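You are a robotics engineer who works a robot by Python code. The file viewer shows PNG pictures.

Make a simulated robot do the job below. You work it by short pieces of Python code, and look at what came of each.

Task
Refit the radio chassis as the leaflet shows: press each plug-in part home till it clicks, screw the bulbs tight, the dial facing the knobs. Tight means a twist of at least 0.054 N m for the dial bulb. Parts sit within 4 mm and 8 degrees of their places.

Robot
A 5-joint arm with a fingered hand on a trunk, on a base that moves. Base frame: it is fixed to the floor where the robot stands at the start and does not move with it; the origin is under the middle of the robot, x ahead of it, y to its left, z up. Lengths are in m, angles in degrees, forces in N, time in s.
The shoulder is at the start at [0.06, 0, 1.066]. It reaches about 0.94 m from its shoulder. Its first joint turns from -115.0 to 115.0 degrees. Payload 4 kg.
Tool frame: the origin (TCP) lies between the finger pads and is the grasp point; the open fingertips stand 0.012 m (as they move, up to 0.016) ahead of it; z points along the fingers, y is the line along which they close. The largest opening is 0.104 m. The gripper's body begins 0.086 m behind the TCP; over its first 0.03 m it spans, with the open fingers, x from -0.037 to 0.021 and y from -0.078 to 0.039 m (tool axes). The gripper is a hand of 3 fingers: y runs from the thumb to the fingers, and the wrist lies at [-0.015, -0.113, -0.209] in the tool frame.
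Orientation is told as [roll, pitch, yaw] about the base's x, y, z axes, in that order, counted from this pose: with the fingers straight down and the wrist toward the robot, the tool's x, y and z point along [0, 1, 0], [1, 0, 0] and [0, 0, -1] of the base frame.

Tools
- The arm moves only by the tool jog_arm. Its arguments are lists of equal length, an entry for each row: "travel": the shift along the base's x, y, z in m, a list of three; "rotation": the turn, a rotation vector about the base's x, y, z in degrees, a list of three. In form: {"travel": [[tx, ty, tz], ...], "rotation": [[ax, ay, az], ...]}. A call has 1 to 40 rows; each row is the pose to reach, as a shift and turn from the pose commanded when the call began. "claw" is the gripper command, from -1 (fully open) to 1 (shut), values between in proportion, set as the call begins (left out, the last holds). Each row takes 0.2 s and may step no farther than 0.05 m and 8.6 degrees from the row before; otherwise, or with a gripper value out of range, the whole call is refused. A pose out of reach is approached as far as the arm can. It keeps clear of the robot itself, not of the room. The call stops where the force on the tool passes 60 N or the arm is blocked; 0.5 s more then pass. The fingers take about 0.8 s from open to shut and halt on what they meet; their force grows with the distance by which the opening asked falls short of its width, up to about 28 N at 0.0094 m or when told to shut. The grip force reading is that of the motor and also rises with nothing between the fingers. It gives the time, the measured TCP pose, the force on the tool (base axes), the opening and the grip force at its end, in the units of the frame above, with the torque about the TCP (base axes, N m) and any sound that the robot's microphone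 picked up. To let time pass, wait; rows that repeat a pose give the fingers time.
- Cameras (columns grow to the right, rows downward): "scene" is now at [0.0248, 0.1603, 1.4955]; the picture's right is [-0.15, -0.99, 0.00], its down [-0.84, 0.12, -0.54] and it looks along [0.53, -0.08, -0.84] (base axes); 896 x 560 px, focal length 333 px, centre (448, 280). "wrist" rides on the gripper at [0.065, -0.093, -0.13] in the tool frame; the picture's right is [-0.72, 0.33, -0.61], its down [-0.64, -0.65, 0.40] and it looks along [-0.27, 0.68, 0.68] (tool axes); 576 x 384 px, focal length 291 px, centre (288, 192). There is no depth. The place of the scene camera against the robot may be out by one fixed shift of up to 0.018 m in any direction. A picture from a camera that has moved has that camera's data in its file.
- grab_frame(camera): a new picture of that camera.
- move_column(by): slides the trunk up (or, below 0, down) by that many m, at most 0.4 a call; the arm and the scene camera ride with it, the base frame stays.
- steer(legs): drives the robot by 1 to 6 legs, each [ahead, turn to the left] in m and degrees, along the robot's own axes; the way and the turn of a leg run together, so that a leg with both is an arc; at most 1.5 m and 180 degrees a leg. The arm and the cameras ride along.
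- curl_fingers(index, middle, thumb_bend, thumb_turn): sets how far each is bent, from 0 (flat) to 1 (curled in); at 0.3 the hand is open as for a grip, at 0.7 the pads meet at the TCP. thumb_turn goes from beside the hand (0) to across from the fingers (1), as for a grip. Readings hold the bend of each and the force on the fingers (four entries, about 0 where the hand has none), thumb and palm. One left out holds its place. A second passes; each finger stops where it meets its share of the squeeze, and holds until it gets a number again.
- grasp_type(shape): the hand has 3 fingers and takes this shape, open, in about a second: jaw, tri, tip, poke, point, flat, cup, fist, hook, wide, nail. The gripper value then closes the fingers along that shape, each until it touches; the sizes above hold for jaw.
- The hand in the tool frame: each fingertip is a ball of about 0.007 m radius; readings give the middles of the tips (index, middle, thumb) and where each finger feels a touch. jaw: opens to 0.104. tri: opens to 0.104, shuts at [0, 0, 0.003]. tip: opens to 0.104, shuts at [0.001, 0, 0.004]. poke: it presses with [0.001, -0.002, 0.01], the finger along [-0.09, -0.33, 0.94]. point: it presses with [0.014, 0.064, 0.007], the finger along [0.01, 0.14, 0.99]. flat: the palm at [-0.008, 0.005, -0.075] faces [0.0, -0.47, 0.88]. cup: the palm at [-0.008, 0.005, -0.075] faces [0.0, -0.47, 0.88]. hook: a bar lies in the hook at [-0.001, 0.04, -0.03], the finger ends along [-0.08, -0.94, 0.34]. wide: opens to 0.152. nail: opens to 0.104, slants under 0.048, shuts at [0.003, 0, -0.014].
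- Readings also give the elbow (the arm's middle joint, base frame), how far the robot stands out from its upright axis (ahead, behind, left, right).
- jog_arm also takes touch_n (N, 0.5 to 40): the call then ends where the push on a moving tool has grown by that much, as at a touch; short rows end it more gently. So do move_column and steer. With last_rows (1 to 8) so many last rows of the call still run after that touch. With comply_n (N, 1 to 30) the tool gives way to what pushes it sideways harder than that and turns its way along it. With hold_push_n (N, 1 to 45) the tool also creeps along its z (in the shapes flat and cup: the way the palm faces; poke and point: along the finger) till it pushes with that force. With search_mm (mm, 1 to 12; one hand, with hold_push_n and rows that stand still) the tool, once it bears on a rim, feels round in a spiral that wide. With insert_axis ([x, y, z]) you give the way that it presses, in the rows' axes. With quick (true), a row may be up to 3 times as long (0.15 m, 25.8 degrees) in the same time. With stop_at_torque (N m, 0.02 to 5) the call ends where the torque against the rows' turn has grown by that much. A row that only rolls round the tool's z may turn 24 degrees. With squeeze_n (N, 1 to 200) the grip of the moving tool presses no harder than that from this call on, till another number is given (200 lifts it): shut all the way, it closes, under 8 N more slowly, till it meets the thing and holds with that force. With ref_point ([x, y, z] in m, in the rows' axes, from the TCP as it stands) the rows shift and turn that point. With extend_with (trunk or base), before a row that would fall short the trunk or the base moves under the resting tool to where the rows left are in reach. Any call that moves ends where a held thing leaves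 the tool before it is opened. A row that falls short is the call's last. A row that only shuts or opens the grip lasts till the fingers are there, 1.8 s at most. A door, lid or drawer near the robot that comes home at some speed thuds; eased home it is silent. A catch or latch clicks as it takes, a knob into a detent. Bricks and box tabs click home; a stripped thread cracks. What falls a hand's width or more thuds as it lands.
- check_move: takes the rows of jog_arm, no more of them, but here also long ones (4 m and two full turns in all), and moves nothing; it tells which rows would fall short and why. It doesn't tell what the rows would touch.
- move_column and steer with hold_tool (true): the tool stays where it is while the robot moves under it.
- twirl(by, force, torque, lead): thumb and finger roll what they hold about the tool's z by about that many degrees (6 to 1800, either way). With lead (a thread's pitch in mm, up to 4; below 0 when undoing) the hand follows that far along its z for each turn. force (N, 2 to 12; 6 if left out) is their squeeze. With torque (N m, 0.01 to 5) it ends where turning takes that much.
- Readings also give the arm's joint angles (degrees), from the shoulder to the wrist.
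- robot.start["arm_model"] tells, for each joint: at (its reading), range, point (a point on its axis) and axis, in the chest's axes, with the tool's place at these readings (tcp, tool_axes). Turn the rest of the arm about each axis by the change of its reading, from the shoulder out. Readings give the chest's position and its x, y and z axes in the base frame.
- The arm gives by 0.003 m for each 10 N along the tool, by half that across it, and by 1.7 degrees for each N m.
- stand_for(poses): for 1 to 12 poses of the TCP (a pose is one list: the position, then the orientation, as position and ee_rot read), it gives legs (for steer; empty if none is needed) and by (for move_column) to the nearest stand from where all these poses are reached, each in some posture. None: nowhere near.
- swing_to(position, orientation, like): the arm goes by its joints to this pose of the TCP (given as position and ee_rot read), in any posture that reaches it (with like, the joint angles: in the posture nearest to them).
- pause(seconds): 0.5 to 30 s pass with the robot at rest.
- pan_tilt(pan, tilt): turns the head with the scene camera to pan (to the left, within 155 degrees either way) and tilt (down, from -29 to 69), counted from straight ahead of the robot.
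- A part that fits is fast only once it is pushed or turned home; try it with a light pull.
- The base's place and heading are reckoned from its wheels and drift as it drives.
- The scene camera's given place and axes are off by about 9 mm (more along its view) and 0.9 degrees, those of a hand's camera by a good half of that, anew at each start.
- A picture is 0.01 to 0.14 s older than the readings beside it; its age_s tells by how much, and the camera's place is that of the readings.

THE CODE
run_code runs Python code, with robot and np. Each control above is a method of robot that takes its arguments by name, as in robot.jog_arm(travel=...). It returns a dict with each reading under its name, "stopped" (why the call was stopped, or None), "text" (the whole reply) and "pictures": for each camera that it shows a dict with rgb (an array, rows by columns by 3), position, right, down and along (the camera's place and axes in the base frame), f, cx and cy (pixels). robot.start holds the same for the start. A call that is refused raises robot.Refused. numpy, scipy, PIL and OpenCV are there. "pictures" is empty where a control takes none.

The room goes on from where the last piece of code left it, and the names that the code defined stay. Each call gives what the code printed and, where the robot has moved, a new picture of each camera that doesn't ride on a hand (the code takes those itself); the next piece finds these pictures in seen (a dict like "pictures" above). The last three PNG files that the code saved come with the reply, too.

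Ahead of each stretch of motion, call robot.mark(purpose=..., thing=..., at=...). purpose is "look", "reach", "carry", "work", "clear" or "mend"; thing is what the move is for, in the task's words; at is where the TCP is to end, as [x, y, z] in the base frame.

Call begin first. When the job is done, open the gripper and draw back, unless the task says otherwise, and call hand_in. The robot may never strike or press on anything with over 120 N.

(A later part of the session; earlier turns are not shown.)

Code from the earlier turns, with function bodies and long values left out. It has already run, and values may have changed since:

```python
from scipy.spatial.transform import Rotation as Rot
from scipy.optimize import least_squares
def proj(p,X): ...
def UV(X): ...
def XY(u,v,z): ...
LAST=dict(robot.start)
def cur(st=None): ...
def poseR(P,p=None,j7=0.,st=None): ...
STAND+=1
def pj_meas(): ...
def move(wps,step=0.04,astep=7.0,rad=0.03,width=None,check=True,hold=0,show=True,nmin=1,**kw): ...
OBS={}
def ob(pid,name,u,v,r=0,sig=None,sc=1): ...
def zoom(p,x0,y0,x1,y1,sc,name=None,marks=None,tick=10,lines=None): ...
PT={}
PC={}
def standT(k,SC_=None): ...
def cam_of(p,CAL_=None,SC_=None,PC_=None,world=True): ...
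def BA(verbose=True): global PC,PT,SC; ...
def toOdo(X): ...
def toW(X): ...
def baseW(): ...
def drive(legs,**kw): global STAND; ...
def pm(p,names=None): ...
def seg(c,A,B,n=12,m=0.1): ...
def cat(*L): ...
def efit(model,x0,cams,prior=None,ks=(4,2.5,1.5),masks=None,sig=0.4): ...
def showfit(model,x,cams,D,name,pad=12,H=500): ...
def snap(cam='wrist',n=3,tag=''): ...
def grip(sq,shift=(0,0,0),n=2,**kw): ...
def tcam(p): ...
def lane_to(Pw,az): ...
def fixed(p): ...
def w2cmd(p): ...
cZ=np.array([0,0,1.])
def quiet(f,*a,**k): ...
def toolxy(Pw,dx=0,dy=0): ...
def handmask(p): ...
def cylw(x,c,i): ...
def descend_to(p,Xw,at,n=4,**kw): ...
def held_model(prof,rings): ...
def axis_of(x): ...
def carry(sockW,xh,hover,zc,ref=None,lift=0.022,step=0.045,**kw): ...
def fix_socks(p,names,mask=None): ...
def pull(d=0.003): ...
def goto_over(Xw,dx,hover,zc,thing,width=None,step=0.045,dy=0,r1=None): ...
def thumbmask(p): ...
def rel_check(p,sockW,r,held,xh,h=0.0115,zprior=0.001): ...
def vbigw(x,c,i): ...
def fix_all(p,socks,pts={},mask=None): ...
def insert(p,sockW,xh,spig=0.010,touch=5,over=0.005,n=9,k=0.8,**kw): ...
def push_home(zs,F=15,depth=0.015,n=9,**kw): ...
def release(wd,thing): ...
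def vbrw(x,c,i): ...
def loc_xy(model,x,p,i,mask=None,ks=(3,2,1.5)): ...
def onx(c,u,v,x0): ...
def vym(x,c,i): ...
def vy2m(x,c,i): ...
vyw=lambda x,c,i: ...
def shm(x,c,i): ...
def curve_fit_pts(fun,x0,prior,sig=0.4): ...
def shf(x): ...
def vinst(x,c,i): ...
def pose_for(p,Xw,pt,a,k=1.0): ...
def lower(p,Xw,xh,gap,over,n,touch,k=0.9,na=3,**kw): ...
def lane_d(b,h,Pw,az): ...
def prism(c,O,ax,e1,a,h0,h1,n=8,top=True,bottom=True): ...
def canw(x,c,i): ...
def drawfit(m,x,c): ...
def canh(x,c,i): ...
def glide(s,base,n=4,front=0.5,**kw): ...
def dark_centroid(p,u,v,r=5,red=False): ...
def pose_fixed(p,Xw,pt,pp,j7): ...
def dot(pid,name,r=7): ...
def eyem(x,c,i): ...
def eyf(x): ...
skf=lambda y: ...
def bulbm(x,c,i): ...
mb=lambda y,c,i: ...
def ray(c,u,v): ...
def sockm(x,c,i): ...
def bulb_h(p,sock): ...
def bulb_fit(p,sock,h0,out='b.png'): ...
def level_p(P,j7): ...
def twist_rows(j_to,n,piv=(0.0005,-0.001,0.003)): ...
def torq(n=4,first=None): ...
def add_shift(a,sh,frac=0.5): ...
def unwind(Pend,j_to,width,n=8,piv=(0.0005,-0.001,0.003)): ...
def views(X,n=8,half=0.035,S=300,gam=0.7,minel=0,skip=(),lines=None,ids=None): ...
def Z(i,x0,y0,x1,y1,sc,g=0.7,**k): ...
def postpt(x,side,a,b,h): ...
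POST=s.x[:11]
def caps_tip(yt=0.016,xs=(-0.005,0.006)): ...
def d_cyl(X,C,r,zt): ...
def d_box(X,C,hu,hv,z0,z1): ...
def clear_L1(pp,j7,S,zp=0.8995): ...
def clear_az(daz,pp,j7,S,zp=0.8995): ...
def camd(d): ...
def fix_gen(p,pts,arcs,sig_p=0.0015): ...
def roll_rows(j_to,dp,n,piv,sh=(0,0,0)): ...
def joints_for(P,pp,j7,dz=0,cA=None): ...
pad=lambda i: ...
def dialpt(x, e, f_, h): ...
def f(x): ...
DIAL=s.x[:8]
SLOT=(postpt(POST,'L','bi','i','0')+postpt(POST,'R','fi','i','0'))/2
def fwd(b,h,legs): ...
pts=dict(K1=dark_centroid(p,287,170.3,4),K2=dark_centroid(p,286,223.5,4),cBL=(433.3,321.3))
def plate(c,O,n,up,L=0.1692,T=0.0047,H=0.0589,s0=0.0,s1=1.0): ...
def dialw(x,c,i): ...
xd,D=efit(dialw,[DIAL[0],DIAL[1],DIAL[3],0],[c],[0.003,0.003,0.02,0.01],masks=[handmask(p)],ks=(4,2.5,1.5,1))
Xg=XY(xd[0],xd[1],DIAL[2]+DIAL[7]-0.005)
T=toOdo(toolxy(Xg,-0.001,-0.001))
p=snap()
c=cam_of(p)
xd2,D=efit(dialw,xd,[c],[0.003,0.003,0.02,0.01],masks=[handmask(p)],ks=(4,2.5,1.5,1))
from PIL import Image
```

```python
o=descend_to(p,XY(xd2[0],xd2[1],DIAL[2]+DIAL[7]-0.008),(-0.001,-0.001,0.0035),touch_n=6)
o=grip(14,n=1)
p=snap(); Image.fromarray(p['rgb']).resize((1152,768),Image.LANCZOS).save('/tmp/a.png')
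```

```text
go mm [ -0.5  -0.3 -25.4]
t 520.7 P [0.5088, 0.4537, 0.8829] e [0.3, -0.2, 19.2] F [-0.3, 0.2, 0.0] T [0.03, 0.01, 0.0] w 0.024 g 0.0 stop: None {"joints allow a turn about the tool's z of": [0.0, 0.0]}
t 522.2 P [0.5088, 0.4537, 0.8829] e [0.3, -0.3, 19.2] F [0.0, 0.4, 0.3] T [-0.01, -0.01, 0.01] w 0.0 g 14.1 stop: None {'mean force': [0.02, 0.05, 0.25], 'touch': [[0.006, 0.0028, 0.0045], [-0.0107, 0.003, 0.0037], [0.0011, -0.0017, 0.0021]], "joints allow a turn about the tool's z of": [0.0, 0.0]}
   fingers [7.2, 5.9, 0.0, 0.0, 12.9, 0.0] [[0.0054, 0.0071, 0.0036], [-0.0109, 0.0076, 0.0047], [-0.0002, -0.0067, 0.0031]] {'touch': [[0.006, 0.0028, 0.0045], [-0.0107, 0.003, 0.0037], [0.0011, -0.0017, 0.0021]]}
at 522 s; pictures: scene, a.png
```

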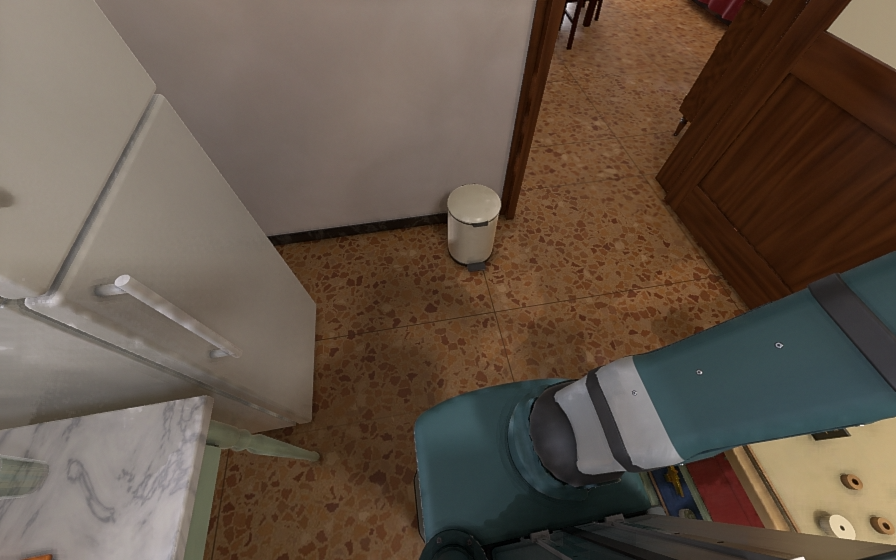

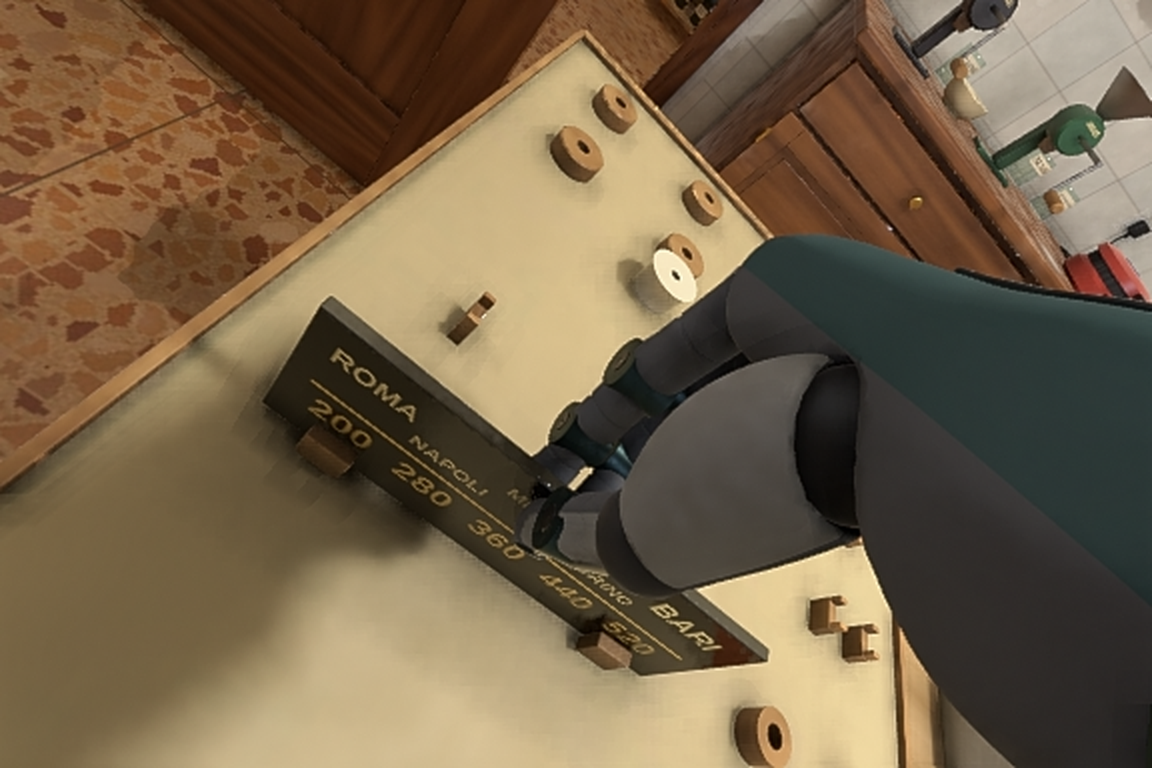

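```python
def dialt(x,c,i):
    R=Rot.from_rotvec(x[3:6]).as_matrix()
    return plate(c,x[:3],R@np.array([0,1.,0]),R@np.array([0,0,-1.]))
def fit_dialt(p,x0,name='/tmp/f.png',ks=(4,2.5,1.5)):
    c=tcam(p); x,D=efit(dialt,x0,[c],prior=[0.003,0.0007,0.003,0.06,0.04,0.04],masks=[handmask(p)],ks=ks)
    showfit(dialt,x,[c],D,name,H=560); print('  O mm',(x[:3]*1000).round(1),'rot deg',np.degrees(x[3:]).round(2)); return x
xt0=fit_dialt(p,[-0.001,0.0003,-0.0045,0,0,0])
print(UV(SLOT), UV(fixed(p)[0]))
print(lane_to(SLOT,-1.6), baseW())
```

```text
efit n 34 rms px 0.11 x [-0.0007  0.0003 -0.0042  0.0108 -0.012  -0.0002] sd mm [0.22 0.66 0.9  4.62 4.   2.78]
  O mm [-0.7  0.3 -4.2] rot deg [ 0.62 -0.69 -0.01]
[ 0.5578 -0.2459  0.8702] [0.6315 0.2343 0.8814]
-0.4799039723420933 (array([0.1329, 0.1711, 1.056 ]), np.float64(88.56460733745533))
at 522 s; pictures: f.png
```

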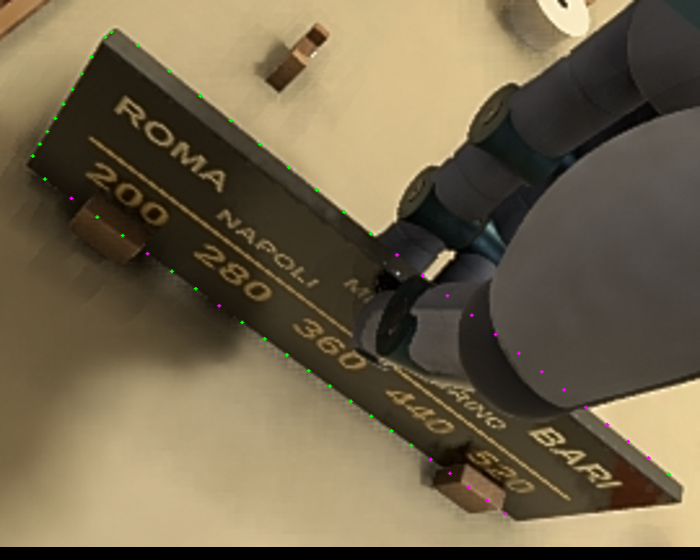

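```python
d=lane_to(SLOT,-1.6); b,h=baseW(); hd=XY(np.cos(np.radians(h)),np.sin(np.radians(h)),0)
Tw=SLOT+[0,0,0.0547]; robot.mark(purpose='carry',thing='dial',at=toOdo(Tw).tolist())
T=toOdo(SLOT-hd*d); T[2]=0.987
P_,R_=cur(); print(UV(toW(T)),d)
o=move([[P_[0],P_[1],0.987],T],rad=0.065,step=0.025,nmin=8)
print(o['finger forces'],o['fingertips'])
p=snap()
def plate2(c,O,n,up,L=0.1692,T=0.0047,H=0.0589):
    n=n-up*(n@up); n/=np.linalg.norm(n); t=np.cross(up,n); P=lambda e,f_,h: O+t*e*L/2+n*f_*T/2-up*H*(1-h)
    return cat(seg(c,P(1,1,1),P(0.2,1,1),12,0.04),seg(c,P(-0.68,1,1),P(-1,1,1),5,0.1),seg(c,P(1,-1,0),P(-1,-1,0),26,0.02),seg(c,P(1,-1,0),P(1,-1,1),10,0.08),seg(c,P(1,-1,1),P(1,1,1),2,0.3),seg(c,P(-1,-1,0),P(-1,-1,1),10,0.08),seg(c,P(-1,-1,1),P(-1,1,1),2,0.3))
def dialt(x,c,i):
    R=Rot.from_rotvec(x[3:6]).as_matrix()
    return plate2(c,x[:3],R@np.array([0,1.,0]),R@np.array([0,0,-1.]))
def fit_dialt(p,x0,name='/tmp/f.png',ks=(4,2.5,1.5)):
    c=tcam(p); x,D=efit(dialt,x0,[c],prior=[0.003,0.0007,0.003,0.06,0.04,0.04],ks=ks)
    showfit(dialt,x,[c],D,name,H=560); print('  O mm',(x[:3]*1000).round(1),'rot deg',np.degrees(x[3:]).round(2)); return x
xt=fit_dialt(p,xt0)
Image.fromarray(p['rgb']).resize((1152,768),Image.LANCZOS).save('/tmp/a.png')
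```

```text
[0.5698 0.2339 0.987 ] -0.4799039723420933
t 524.3 P [0.4523, 0.4306, 0.9876] e [0.2, 0.3, 19.0] F [-0.1, 0.1, -0.8] T [-0.01, 0.01, 0.01] w 0.0 g 14.3 stop: None {'touch': [[0.0062, 0.0032, 0.0043], [-0.0111, 0.0016, 0.0038], [-0.0001, -0.002, 0.0033]], "joints allow a turn about the tool's z of": [0.0, 0.0]}
   err mm [0.8 0.2 0.6] rot [0.08 0.35 0.05]
[8.2, 5.7, 0.0, 0.0, 14.0, 0.0] [[0.0054, 0.0071, 0.0036], [-0.0106, 0.0072, 0.0036], [-0.0002, -0.0067, 0.0031]]
  efit n 65 rms px 0.35 x [-0.001  -0.0019 -0.001  -0.0536  0.0211  0.0313] sd mm [0.17 0.23 0.3  2.13 3.91 2.28]
  O mm [-1.  -1.9 -1. ] rot deg [-3.07  1.21  1.79]
at 524 s; pictures: scene, f.png, a.png
```

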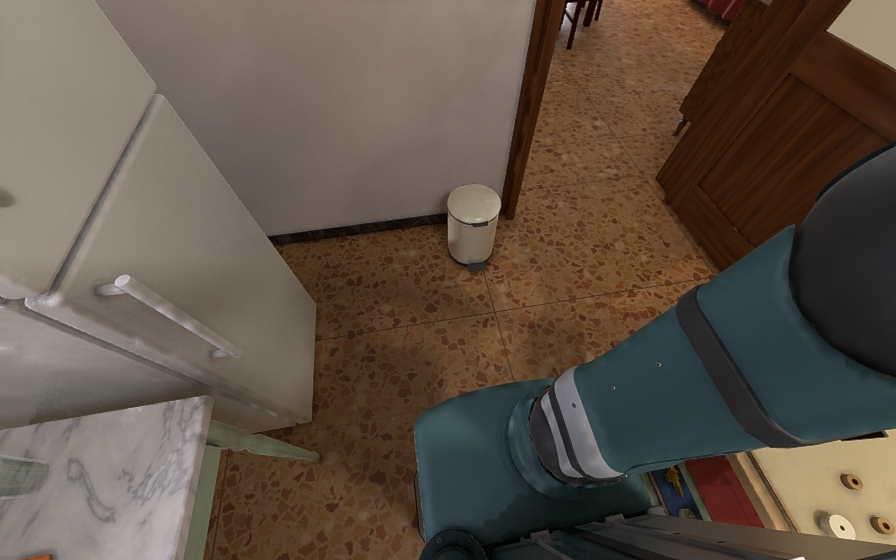

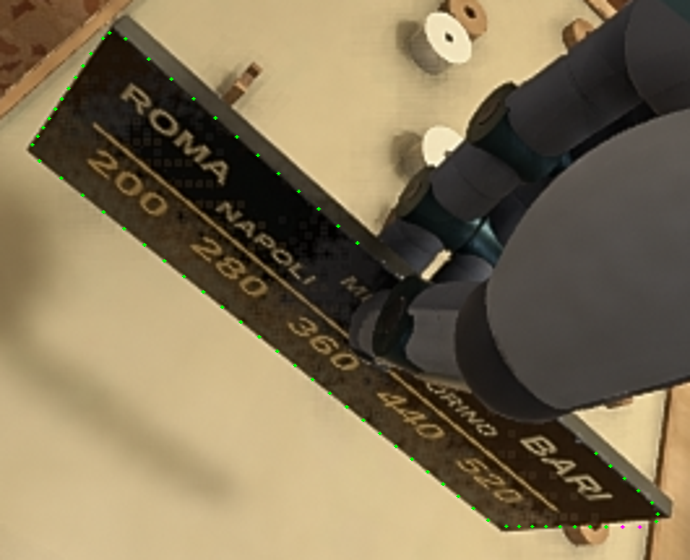

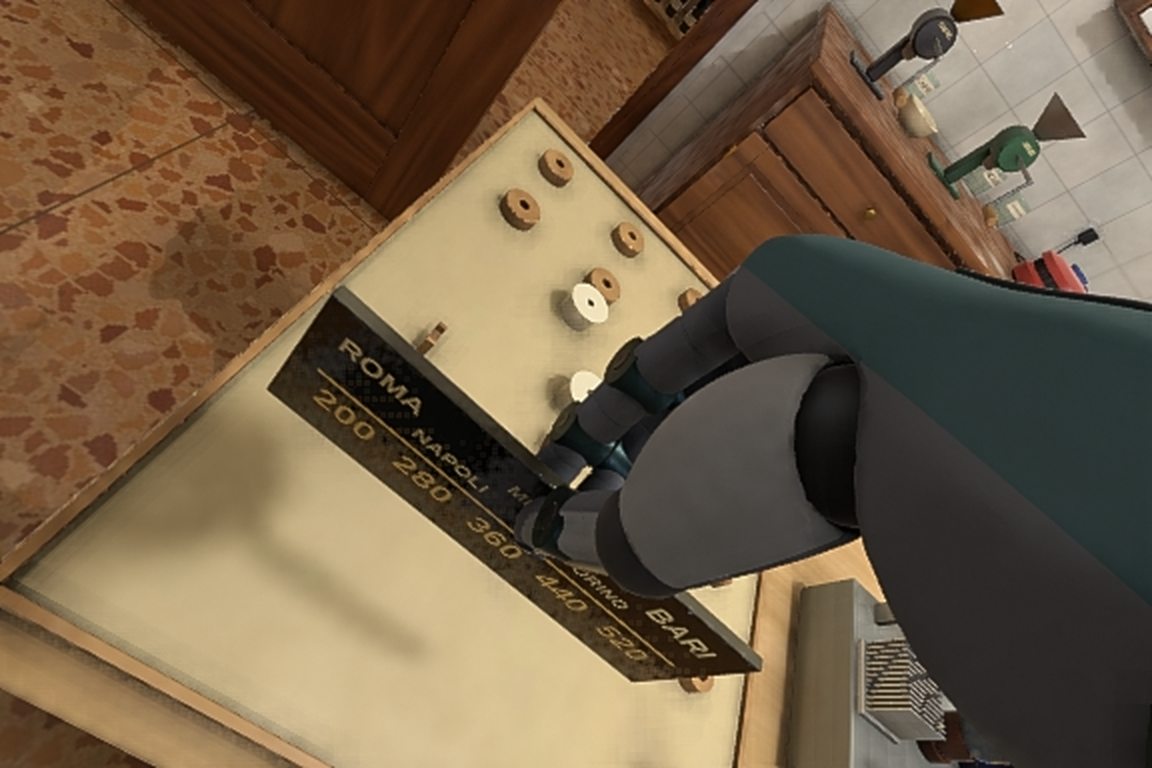

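```python
xt=fit_dialt(p,[-0.001,0.0,-0.0042,-0.06,0.0,0.035],ks=(2,1.5,1.2))
xt=fit_dialt(p,xt,ks=(1.5,1.2))
```

```text
efit n 46 rms px 0.29 x [-0.0011 -0.0009 -0.0058 -0.0546  0.0283  0.0262] sd mm [0.16 0.19 0.24 3.11 3.37 2.43]
  O mm [-1.1 -0.9 -5.8] rot deg [-3.13  1.62  1.5 ]
  efit n 46 rms px 0.27 x [-0.0012 -0.001  -0.0059 -0.0555  0.0306  0.0246] sd mm [0.16 0.19 0.24 3.09 3.36 2.43]
  O mm [-1.2 -1.  -5.9] rot deg [-3.18  1.76  1.41]
at 524 s; pictures: f.png
```

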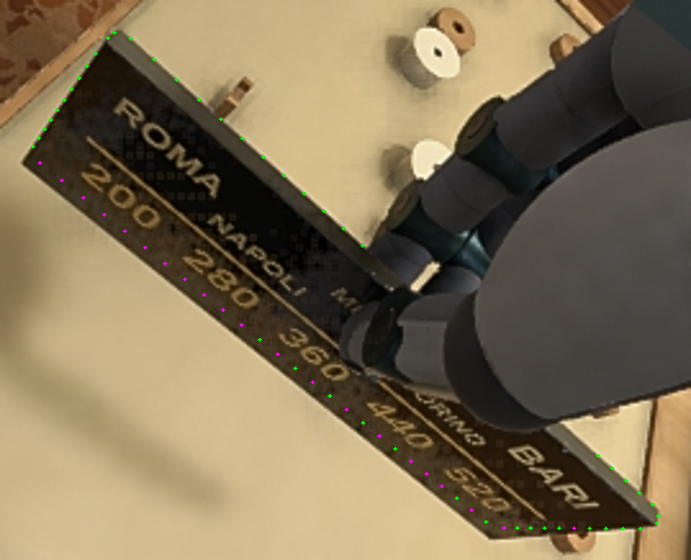

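```python
i=p['id']
a=Z(i,125,135,185,205,8,tick=5); b_=Z(i,305,300,390,350,8,tick=5)
Image.fromarray(a).save('/tmp/a.png'); Image.fromarray(b_).save('/tmp/b.png')
```

```text
at 524 s; pictures: a.png, b.png
```

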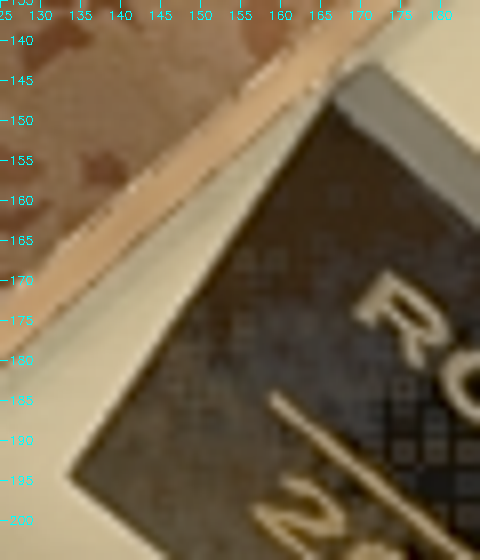

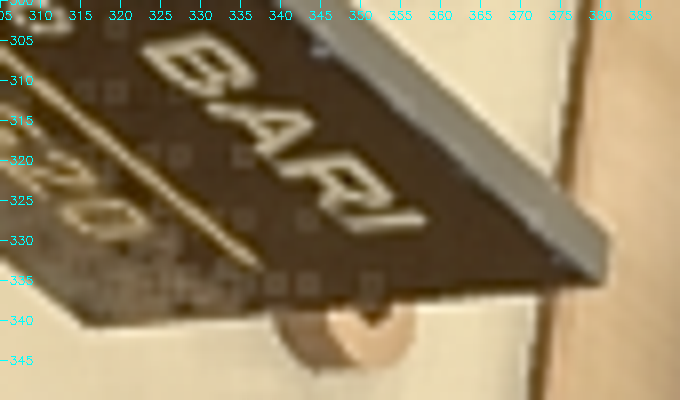

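```python
def dcorn(x,e,f_,h,L=0.1692,T=0.0047,H=0.0589):
    R=Rot.from_rotvec(x[3:6]).as_matrix(); return x[:3]+R@np.array([e*L/2,f_*T/2,H*(1-h)])
CN=[((1,-1,0),(133.2,194.6)),((1,-1,1),(166.3,147.0)),((1,1,1),(171.0,142.3)),((-1,-1,0),(315.8,341.0)),((-1,-1,1),(380.6,335.6)),((-1,1,1),(381.3,329.5))]
c=tcam(p)
def f(x): 
    r=np.ravel([proj(c,dcorn(x,*k,L=x[6],T=x[7],H=x[8]))-uv for k,uv in CN])/0.4
    R=Rot.from_rotvec(x[3:6]).as_matrix(); n=R[:,1]
    return np.r_[r,(x[6]-0.1692)/0.0005,(x[7]-0.0047)/0.0003,(x[8]-0.0589)/0.0007,(n@(np.array([-0.001,0.0002,0.0034])-x[:3]))/0.0005]
s=least_squares(f,np.r_[xt,0.1692,0.0047,0.0589],x_scale=0.001); print(s.x*1000,np.degrees(s.x[3:6]),s.fun.round(1))
xt=fit_dialt(p,s.x[:6],ks=(1.5,1.2))
```

```text
[ -1.041    0.0211  -4.9321  10.9249  21.1419  30.5303 169.3068   4.3024  59.3049] [0.626  1.2113 1.7493] [-0.   0.1 -0.9 -0.3  1.1  0.2  0.5 -0.  -0.4  0.4 -0.1 -0.5  0.2 -1.3  0.6  0.5]
  efit n 66 rms px 0.12 x [-0.001  -0.     -0.0048  0.0103  0.0202  0.0311] sd mm [0.14 0.18 0.22 1.89 2.91 1.91]
  O mm [-1.  -0.  -4.8] rot deg [0.59 1.16 1.78]
at 524 s; pictures: f.png
```

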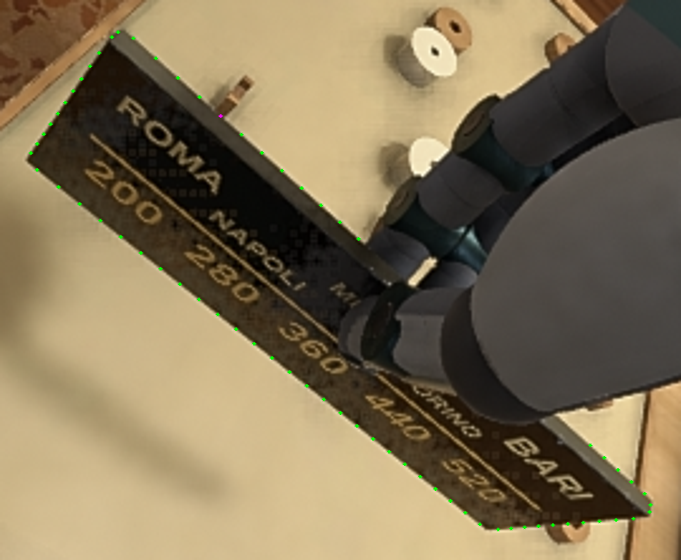

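```python
sL=XY(POST[2],POST[3],POST[10]); sR=XY(POST[0],POST[1],POST[10]); sV=(sL-sR); print(np.linalg.norm(sV)); sV[2]=0; sV/=np.linalg.norm(sV); sV=sV-cZ*(sV@cZ); sU=np.cross(sV,cZ)
print(UV(sU),UV(sV),UV(cZ),np.degrees(np.arctan2(UV(sU)[1],UV(sU)[0])))
Gd=np.c_[sV,sU,-cZ]   # wanted dial axes (x left, y away, z down)
def dial_err(Rw,xt): return np.degrees(UV(Rot.from_matrix(Rw@Rot.from_rotvec(xt[3:6]).as_matrix()@Gd.T).as_rotvec()))
Pw,Rw=fixed(p); print('err now (about U,V,z)',dial_err(Rw,xt), pj_meas())
Rz,t=standT(STAND); P_,R_=cur(); p0,j0=pj_meas(); E=(Rz.T@Rw)@poseR(P_,p0,j0).T
def f(x):
    P=toOdo(SLOT-hd*x[0]); P[2]=0.96
    return dial_err(Rz@E@poseR(P,x[1],x[2]),xt)
s=least_squares(f,[-0.48,p0,0.],x_scale=[0.01,1,1]); print(s.x,s.fun)
```

```text
0.17105673046977785
[ 0.9996 -0.0285 -0.    ] [0.0285 0.9996 0.    ] [0. 0. 1.] -1.6335874407701876
err now (about U,V,z) [ 1.2439  0.7837 -1.629 ] [53.2193 -0.0215]
[-0.4792 52.4058 -2.0456] [ 0. -0. -0.]
at 524 s; pictures: none, as the robot has not moved
```

```python
print({k:UV(PT[k]).round(3) for k in ['T1','cFL','D1','D2']})
o=drive([[-0.479,0]])
p=snap(); print(UV(fixed(p)[0]),o['finger forces'])
xt=fit_dialt(p,xt,ks=(1.5,1.2))
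def postlines(c):
    L=[]
    for sd in 'LR':
        for h,pts in(('B',[('bo','e'),('bo','o'),('fo','o')]),('B',[('bo','e'),('bi','e'),('bi','i'),('fi','i')]),('F',[('fi','i'),('fi','e'),('fo','e'),('fo','o')])):
            L.append((proj(c,np.array([postpt(POST,sd,a,b,h) for a,b in pts])),(0,255,0)))
    return L
zoom(p,0,0,576,384,2,'/tmp/a.png',marks=pm(p),tick=20,lines=postlines(cam_of(p)))
```

```text
{'T1': array([ 0.62 , -0.126,  0.941]), 'cFL': array([ 0.546, -0.088,  0.869]), 'D1': array([ 0.617, -0.187,  0.949]), 'D2': array([ 0.614, -0.311,  0.949])}
t 527.2 P [0.6122, -0.0298, 0.9881] e [0.1, 0.3, 18.1] F [0.3, 0.8, -1.7] T [0.0, 0.03, 0.0] w 0.0 g 14.6 stop: None {'touch': [[0.006, 0.0042, 0.0038], [-0.0107, 0.0012, 0.0035], [0.0001, -0.0018, 0.0039]]}
   base [ 0.1198 -0.311   1.0562] 87.69308238751637
[ 0.5577 -0.2541  0.9867] [8.2, 5.5, 0.1, 0.1, 13.7, 0.1]
  efit n 28 rms px 0.45 x [-0.0013  0.0002 -0.0047  0.0241  0.0212  0.0211] sd mm [0.49 0.43 0.58 4.13 8.59 6.29]
  O mm [-1.3  0.2 -4.7] rot deg [1.38 1.21 1.21]
at 527 s; pictures: scene, f.png, a.png
```

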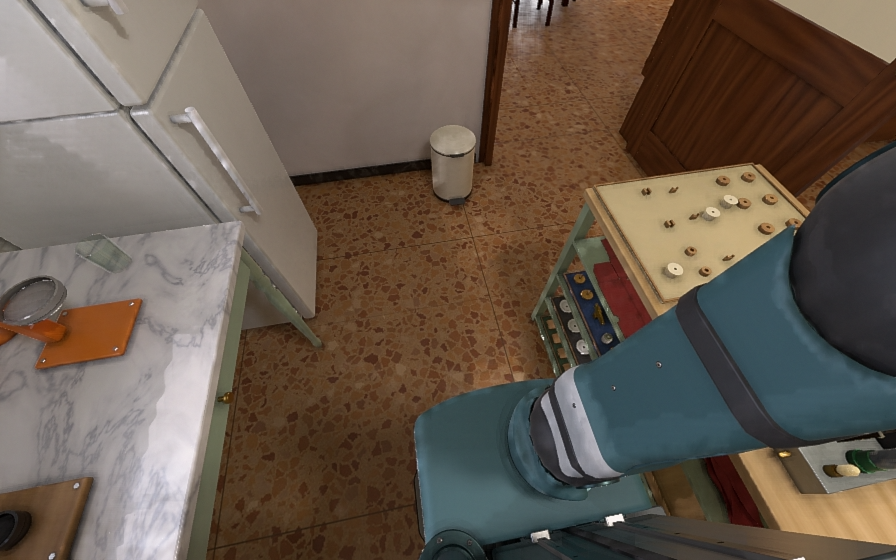

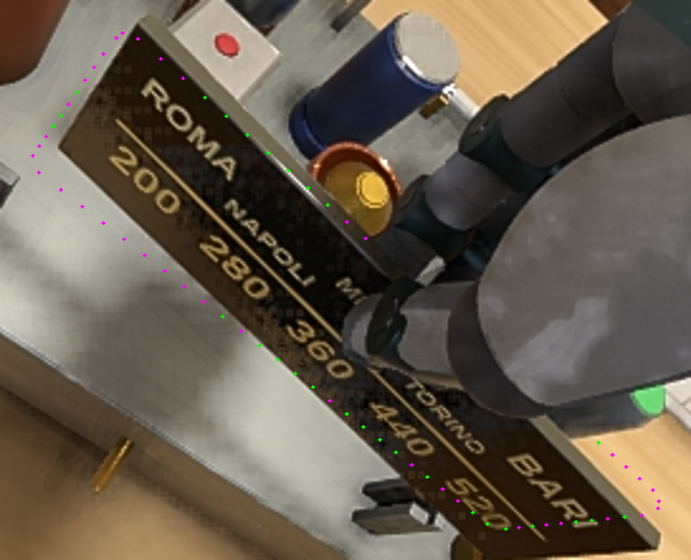

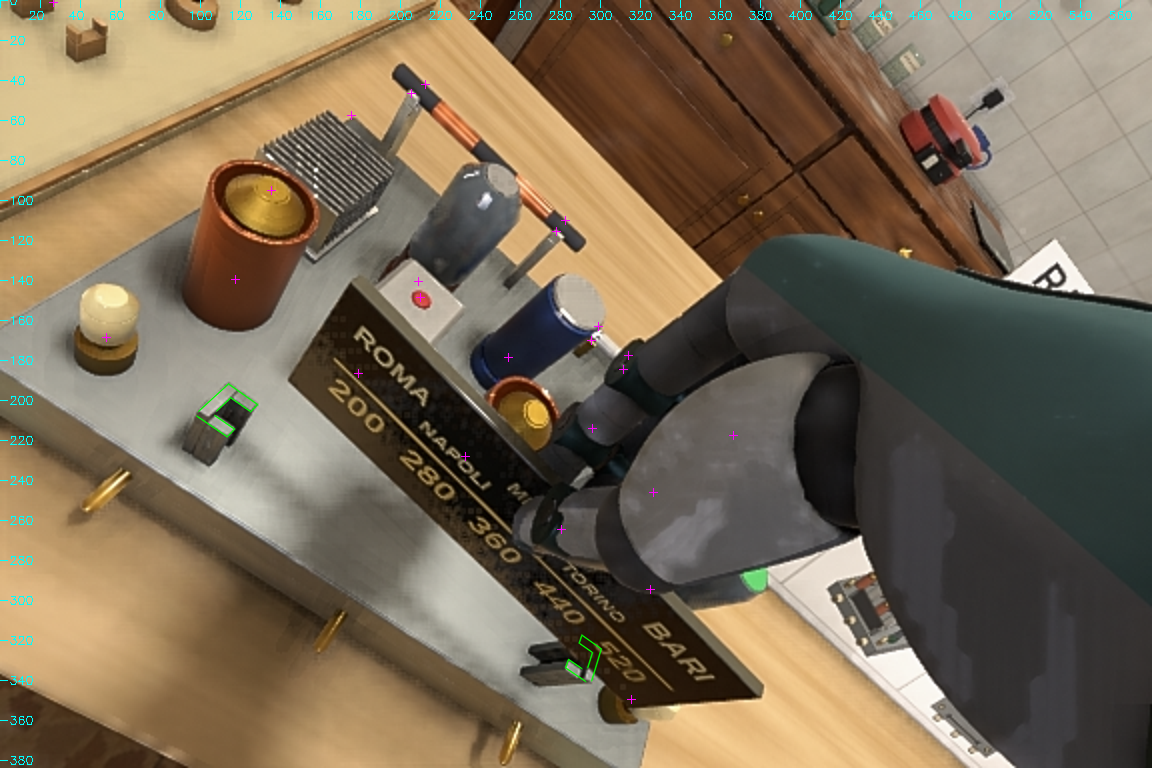

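```python
print(o['fingertips'],o['touch'])
i=p['id']
a=Z(i,135,130,195,200,8,tick=5); b_=Z(i,305,315,390,365,8,tick=5)
Image.fromarray(a).save('/tmp/a.png'); Image.fromarray(b_).save('/tmp/b.png')
```

```text
[[0.0062, 0.0072, 0.0033], [-0.0123, 0.0051, 0.005], [0.0005, -0.0074, 0.0045]] [[0.006, 0.0042, 0.0038], [-0.0107, 0.0012, 0.0035], [0.0001, -0.0018, 0.0039]]
at 527 s; pictures: a.png, b.png
```

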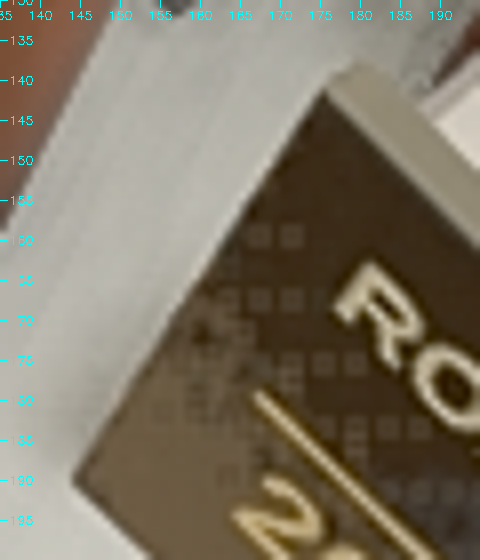

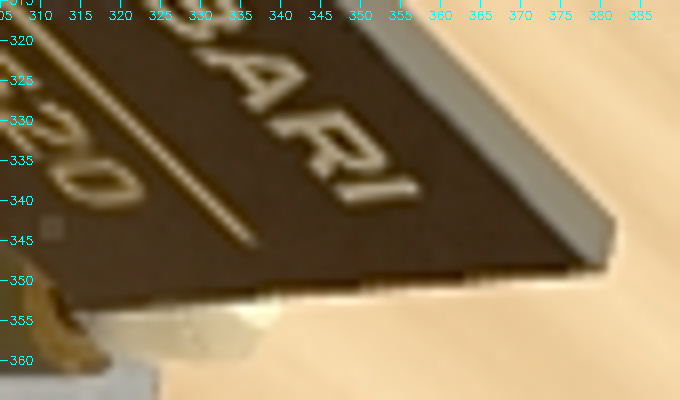

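```python
def corner_fit(p,CN,x0):
    c=tcam(p)
    def f(x): 
        r=np.ravel([proj(c,dcorn(x,*k))-uv for k,uv in CN])/0.5
        R=Rot.from_rotvec(x[3:6]).as_matrix(); n=R[:,1]
        return np.r_[r,(n@(np.array([-0.001,0.0002,0.0034])-x[:3]))/0.0007]
    s=least_squares(f,x0,x_scale=0.001); print((s.x[:3]*1000).round(1),np.degrees(s.x[3:6]).round(2),s.fun.round(1)); return s.x
CN=[((1,-1,0),(143.9,190.3)),((1,-1,1),(175.3,141.2)),((1,1,1),(179.6,137.0)),((-1,-1,0),(314.8,354.0)),((-1,-1,1),(380.8,348.7)),((-1,1,1),(382.1,342.3))]
xt=fit_dialt(p,corner_fit(p,CN,xt),ks=(1.5,1.2))
a=Z(i,80,180,140,240,8,tick=5,lines=postlines(cam_of(p))); b_=Z(i,250,305,310,365,8,tick=5,lines=postlines(cam_of(p)))
a2=Z(i,80,180,140,240,8,tick=5); b2=Z(i,250,305,310,365,8,tick=5)
Image.fromarray(np.vstack([np.hstack([a,b_]),np.hstack([a2,b2])])).save('/tmp/a.png')
```

```text
[-0.5  0.1 -4.4] [ 1.1  -0.81  7.93] [-0.5 -0.3 -1.7 -0.4  2.2  0.5  1.5  0.3 -0.7  0.7 -0.5 -0.8  0.4]
  efit n 65 rms px 0.16 x [-0.0007 -0.0001 -0.0044  0.0191 -0.0107  0.1371] sd mm [0.17 0.17 0.2  1.95 3.03 2.14]
  O mm [-0.7 -0.1 -4.4] rot deg [ 1.09 -0.61  7.85]
at 527 s; pictures: f.png, a.png
```

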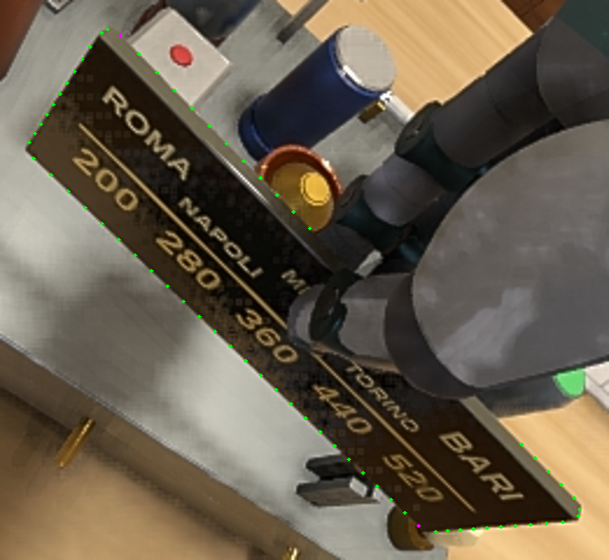

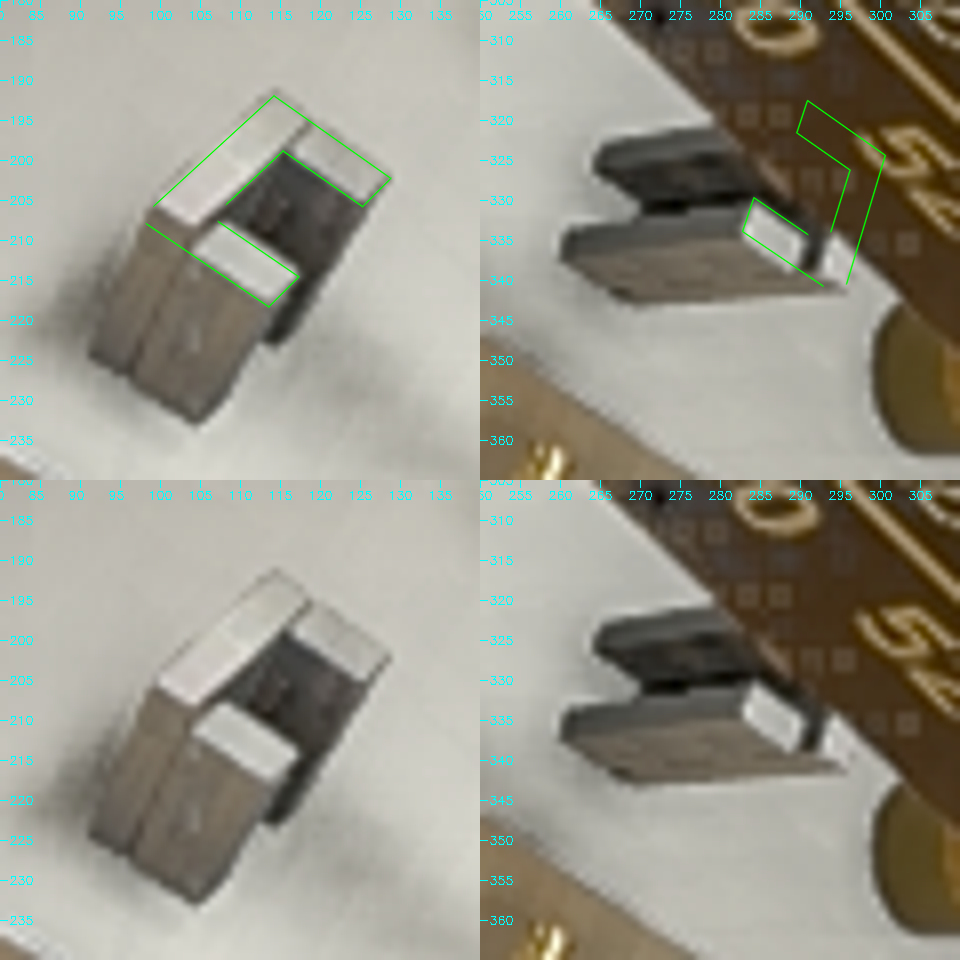

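```python
p=snap(); xt=fit_dialt(p,xt,ks=(2.5,1.5,1.2)); print(p['st']['fingertips'])
dot(p['id'],'D1',7)
c=cam_of(p)
PP={'L_bo_o':(postpt(POST,'L','bo','o','B'),(114.4,191.2)),'L_bo_e':(postpt(POST,'L','bo','e','B'),(129.0,202.0)),'L_fo_e':(postpt(POST,'L','fo','e','F'),(113.5,218.2)),'L_fo_e0':(postpt(POST,'L','fo','e','0'),(104.7,233.5)),'L_fo_o0':(postpt(POST,'L','fo','o','0'),(90.8,224.3)),
 'R_fo_e':(postpt(POST,'R','fo','e','F'),(282.8,334.2)),'R_fi_e':(postpt(POST,'R','fi','e','F'),(284.3,330.0)),'R_fo_e0':(postpt(POST,'R','fo','e','0'),(259.7,336.9)),'R_fo_o0':(postpt(POST,'R','fo','o','0'),(269.0,343.5)),'R_fo_oB':(postpt(POST,'R','fo','o','B'),(296.0,341.3))}
for k,(X,uv) in PP.items(): print(k,(np.array(uv)-proj(c,X)).round(1))
print({k:(proj(c,PT[k])).round(1) for k in PT if 0<proj(c,PT[k])[0]<576 and 0<proj(c,PT[k])[1]<384 and (PT[k]-c['position'])@c['along']>0})
```

```text
efit n 66 rms px 0.18 x [-0.0007 -0.     -0.0044  0.0193 -0.0106  0.1372] sd mm [0.17 0.17 0.2  1.95 3.03 2.14]
  O mm [-0.7 -0.  -4.4] rot deg [ 1.11 -0.61  7.86]
[[0.0062, 0.0072, 0.0033], [-0.0123, 0.0051, 0.005], [0.0005, -0.0074, 0.0045]]
149 D1 [210.8 149.6] [0.5 1. ]
L_bo_o [ 0.1 -0.8]
L_bo_e [ 0.1 -0.3]
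L_fo_e [-0.1 -0.2]
L_fo_e0 [ 0.1 -0.7]
L_fo_o0 [-0.  -0.9]
R_fo_e [-0.   0.3]
R_fi_e [0.1 0.3]
R_fo_e0 [-0.   0.3]
R_fo_o0 [-0.2  0.7]
R_fo_oB [0.2 0.8]
{'BLK': array([296.3, 214.3]), 'BLU': array([254.4, 178.8]), 'BR': array([209.2, 140.7]), 'G': array([325.4, 295. ]), 'L1': array([ 53.1, 168.9]), 'L2': array([315.6, 350. ]), 'RED': array([367. , 217.8]), 'W1': array([179.1, 186.8]), 'W2': array([280.7, 264.6]), 'Y1': array([117.9, 139.9]), 'Y2': array([232.9, 228. ]), 'cBL': array([175.6,  57.7]), 'pLf': array([212.7,  42.4]), 'pLn': array([205.7,  46.7]), 'pRf': array([282.6, 110.1]), 'pRn': array([278.5, 116. ]), 'fLf': array([299. , 163.5]), 'fLn': array([295.7, 170.1]), 'fRf': array([314.5, 177.6]), 'fRn': array([311.7, 184.5]), 'fuse': array([26.9,  1.3]), 'D1': array([210.3, 148.7]), 'D2': array([326.7, 246.4]), 'T1': array([135.7,  95.2])}
at 527 s; pictures: f.png
```

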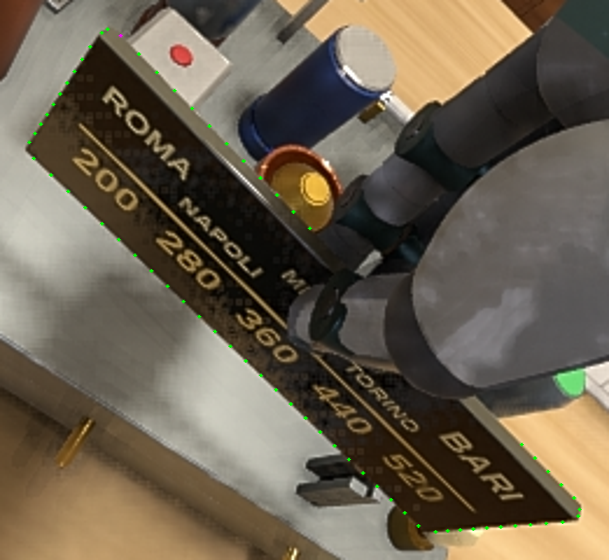

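```python
def fix6(p,pairs,sp=0.002,sr=0.4,sig=0.4):
    PC.pop(p['id'],None); c=cam_of(p)
    def cc(d):
        c2=dict(c); R=Rot.from_rotvec(d[3:]).as_matrix(); c2['position']=c['position']+d[:3]
        for k in('right','down','along'): c2[k]=R@c[k]
        return c2
    def f(d): return np.r_[np.ravel([proj(cc(d),X)-uv for X,uv in pairs])/sig,d[:3]/sp,d[3:]/np.radians(sr)]
    s=least_squares(f,np.zeros(6),x_scale=0.001); Rz,t=standT(p['stand'])
    PC[p['id']]=np.r_[Rz.T@s.x[:3],Rz.T@s.x[3:]]; print('  fix6 mm',(UV(s.x[:3])*1000).round(1),'deg',np.degrees(UV(s.x[3:])).round(2),'res',(s.fun[:-6]*sig).round(1))
fix6(p,[(X,np.array(uv)) for X,uv in PP.values()]+[(PT['D1'],OBS[(p['id'],'D1')][0])])
Pw,Rw=fixed(p); print(UV(Pw),'err now (about U,V,z)',dial_err(Rw,xt), pj_meas())
Rz,t=standT(STAND); P_,R_=cur(); p0,j0=pj_meas(); E=(Rz.T@Rw)@poseR(P_,p0,j0).T
b,h=baseW(); hd=XY(np.cos(np.radians(h)),np.sin(np.radians(h)),0); f_,_=w2cmd(p)
def f(x):
    P=f_(SLOT-hd*x[0]); P[2]=0.96
    return dial_err(Rz@E@poseR(P,x[1],x[2]),xt)
s=least_squares(f,[-0.05,p0,0.],x_scale=[0.01,1,1]); print(s.x,s.fun)
P=f_(SLOT-hd*s.x[0]); P[2]=0.925; print(joints_for(P,s.x[1],s.x[2]))
```

```text
fix6 mm [ 0.3  0.  -0.3] deg [-0.1   0.09  0.19] res [ 0.1  0.4  0.1 -0.   0.2 -0.2 -0.   0.3  0.1  0.4 -0.1  0.3 -0.1  0.2 -0.1  0.1  0.  -0.3 -0.3 -0.2  0.  -1.1]
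[ 0.558  -0.254   0.9863] err now (about U,V,z) [-0.6558  1.4582 -8.5309] [53.2446  0.1165]
[-0.0637 51.7398  1.0642] [ 0.  0. -0.]
(array([ 80.8,   6.8, 135.3,  -0.4,   1.1]), np.float64(0.0))
at 527 s; pictures: none, as the robot has not moved
```

```python
o=drive([[-0.0637,0]])
p=snap(); xt=fit_dialt(p,xt,ks=(2.5,1.5,1.2)); print(p['st']['fingertips'],o['finger forces'])
zoom(p,0,0,576,384,2,'/tmp/a.png',marks=pm(p),tick=20,lines=postlines(cam_of(p)))
def dial_pose(p,xt,Xw,dlean=0,droll=0,show=True):
    """(P,p,j7) that puts the middle of the dial's bottom edge at Xw, upright; j7 weighs yaw and roll"""
    Pw,Rw=fixed(p); f_,dR=w2cmd(p); Rz,t=standT(STAND)
    P_,R_=cur(); p0,j0=pj_meas(); R0_=poseR(P_,p0,j0); E=(Rz.T@Rw)@R0_.T; So=f_(Xw); pt=dcorn(xt,0,0,0)
    def f(x):
        R=E@poseR(x[:3],x[3],x[4]); e=dial_err(Rz@R,xt)-[droll,dlean,0]; return np.r_[x[:3]+R@pt-So,1e-3*e*[0.25,1,1]]
    s=least_squares(f,np.r_[P_,p0,j0],x_scale=[.001,.001,.001,1,1]).x
    if show: print('  now: to go mm',(UV(Xw-(Pw+Rw@pt))*1000).round(1),'err',dial_err(Rw,xt).round(2),'-> p,j7',s[3:].round(2),'err then',dial_err(Rz@E@poseR(s[:3],s[3],s[4]),xt).round(2))
    return s,(P_,p0,j0,R0_)
s,base=dial_pose(p,xt,SLOT+cZ*(0.0389+0.005))
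```

```text
t 528.4 P [0.6329, -0.0906, 0.987] e [0.1, 0.3, 18.1] F [-0.2, -0.4, -1.1] T [0.02, -0.02, 0.0] w 0.0 g 14.6 stop: None {'touch': [[0.0061, 0.0049, 0.0047], [-0.0112, 0.0018, 0.0045], [-0.0003, -0.0023, 0.0033]]}
   base [ 0.1174 -0.3753  1.0572] 87.63872559138031
  efit n 66 rms px 0.16 x [-0.0011 -0.     -0.0045  0.0199 -0.0071  0.1258] sd mm [0.16 0.17 0.19 1.94 2.98 2.07]
  O mm [-1.1 -0.  -4.5] rot deg [ 1.14 -0.41  7.21]
[[0.0062, 0.0072, 0.0033], [-0.0123, 0.0051, 0.005], [0.0004, -0.007, 0.0041]] [8.1, 5.9, 0.0, 0.1, 14.0, 0.0]
  now: to go mm [  3.9  74.9 -18.4] err [-0.26  1.39 -8.03] -> p,j7 [51.76  1.78] err then [0.9  0.01 0.04]
at 528 s; pictures: scene, f.png, a.png
```

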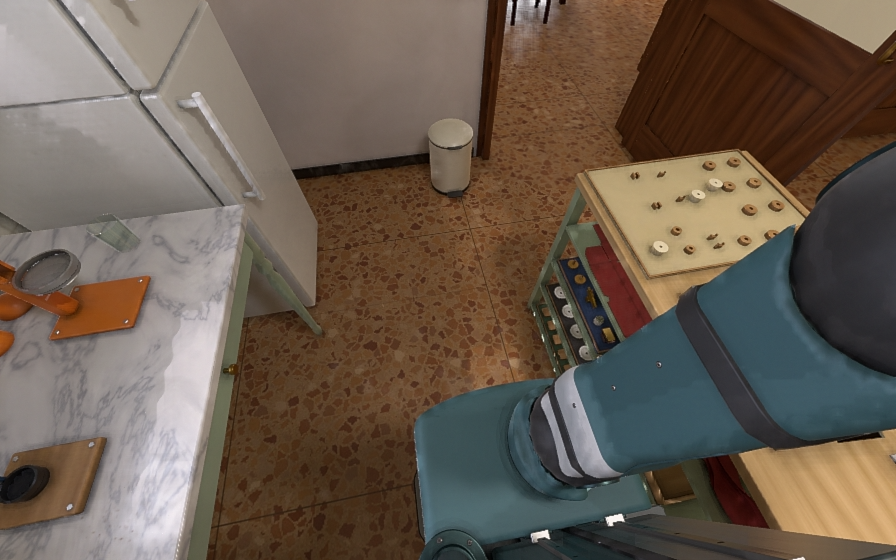

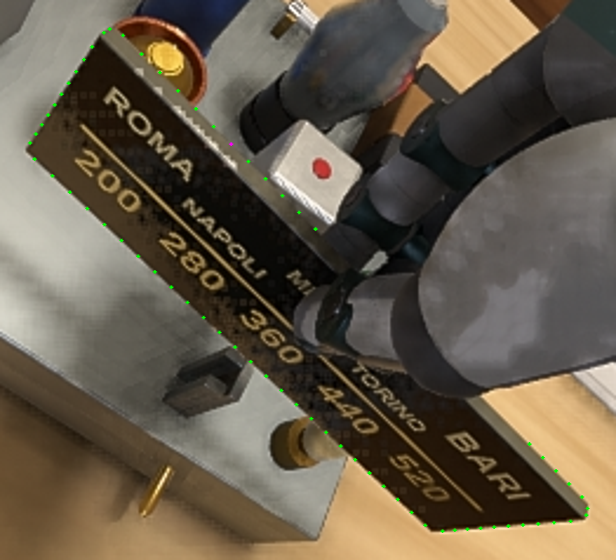

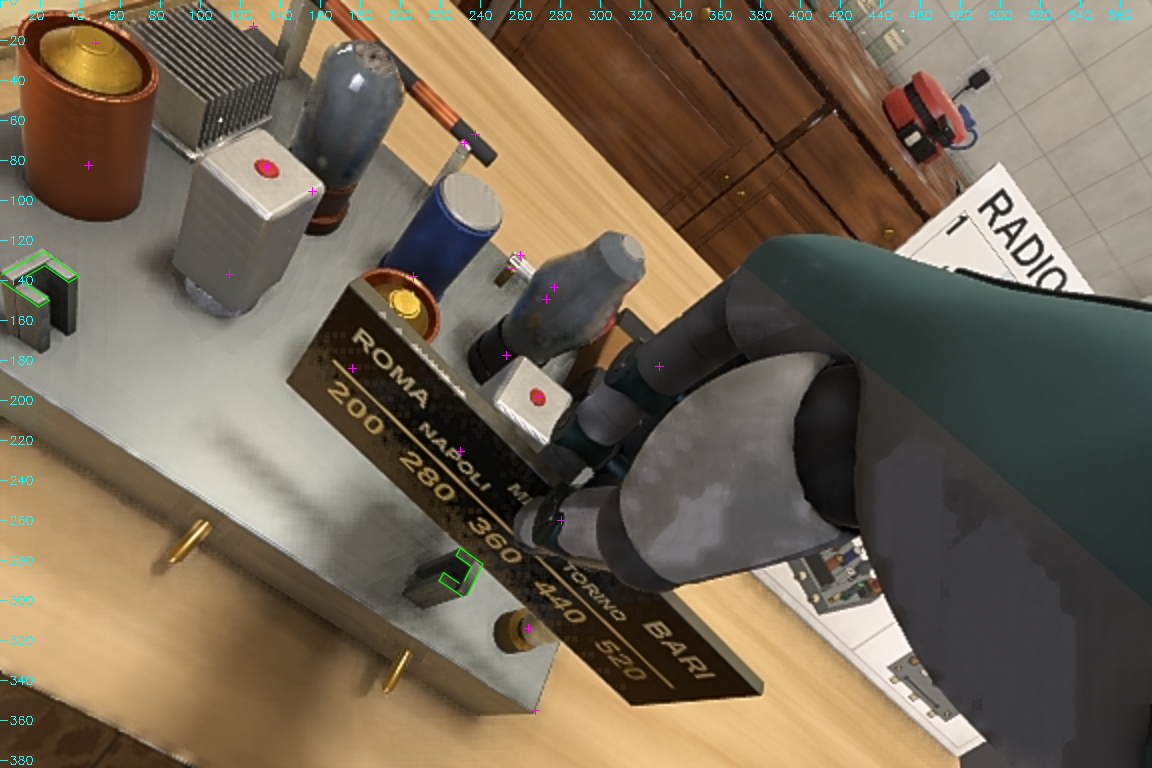

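```python
dot(p['id'],'D1',8); dot(p['id'],'D2',7)
o=glide(s,base,n=7,front=0.65)
p=snap(); xt=fit_dialt(p,xt,ks=(2.5,1.5,1.2)); print(p['st']['fingertips'],o['finger forces'])
zoom(p,0,0,576,384,2,'/tmp/a.png',marks=pm(p),tick=20,lines=postlines(cam_of(p)))
s,base=dial_pose(p,xt,SLOT+cZ*(0.0389+0.005))
c=cam_of(p); i=p['id']; ims=[]
for sd in 'LR':
    u=proj(c,postpt(POST,sd,'fi','e','F')); u=np.round(u+([0,0] if sd=='L' else [-4,0]))
    ims.append(np.vstack([Z(i,u[0]-35,u[1]-28,u[0]+35,u[1]+28,8,tick=5,lines=postlines(c)),Z(i,u[0]-35,u[1]-28,u[0]+35,u[1]+28,8,tick=5)]))
Image.fromarray(np.hstack(ims)).save('/tmp/b.png')
```

```text
150 D1 [133.6  84.3] [0.5 0.6]
150 D2 [269.  198.7] [-0.5  0.6]
t 530.1 P [0.6092, -0.0216, 0.9696] e [1.4, -1.0, 26.0] F [0.1, -0.1, -1.5] T [0.01, 0.02, -0.02] w 0.0 g 14.3 stop: None {'touch': [[0.0067, 0.0032, 0.0039], [-0.0109, 0.0018, 0.0031], [0.0002, -0.0034, 0.0027]], "joints allow a turn about the tool's z of": [0.0, 0.0]}
  efit n 27 rms px 0.37 x [ 0.0003 -0.0006 -0.0055  0.0234 -0.008   0.1273] sd mm [0.28 0.51 0.59 5.07 4.36 3.84]
  O mm [ 0.3 -0.6 -5.5] rot deg [ 1.34 -0.46  7.3 ]
[[0.0063, 0.0073, 0.0046], [-0.0123, 0.0051, 0.005], [0.0003, -0.0076, 0.0043]] [8.3, 6.2, 0.1, 0.0, 14.7, 0.0]
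  now: to go mm [-0.6 -0.7 -1.6] err [ 0.88  0.35 -0.26] -> p,j7 [51.56  1.6 ] err then [0.68 0.01 0.03]
at 530 s; pictures: scene, f.png, a.png, b.png
```

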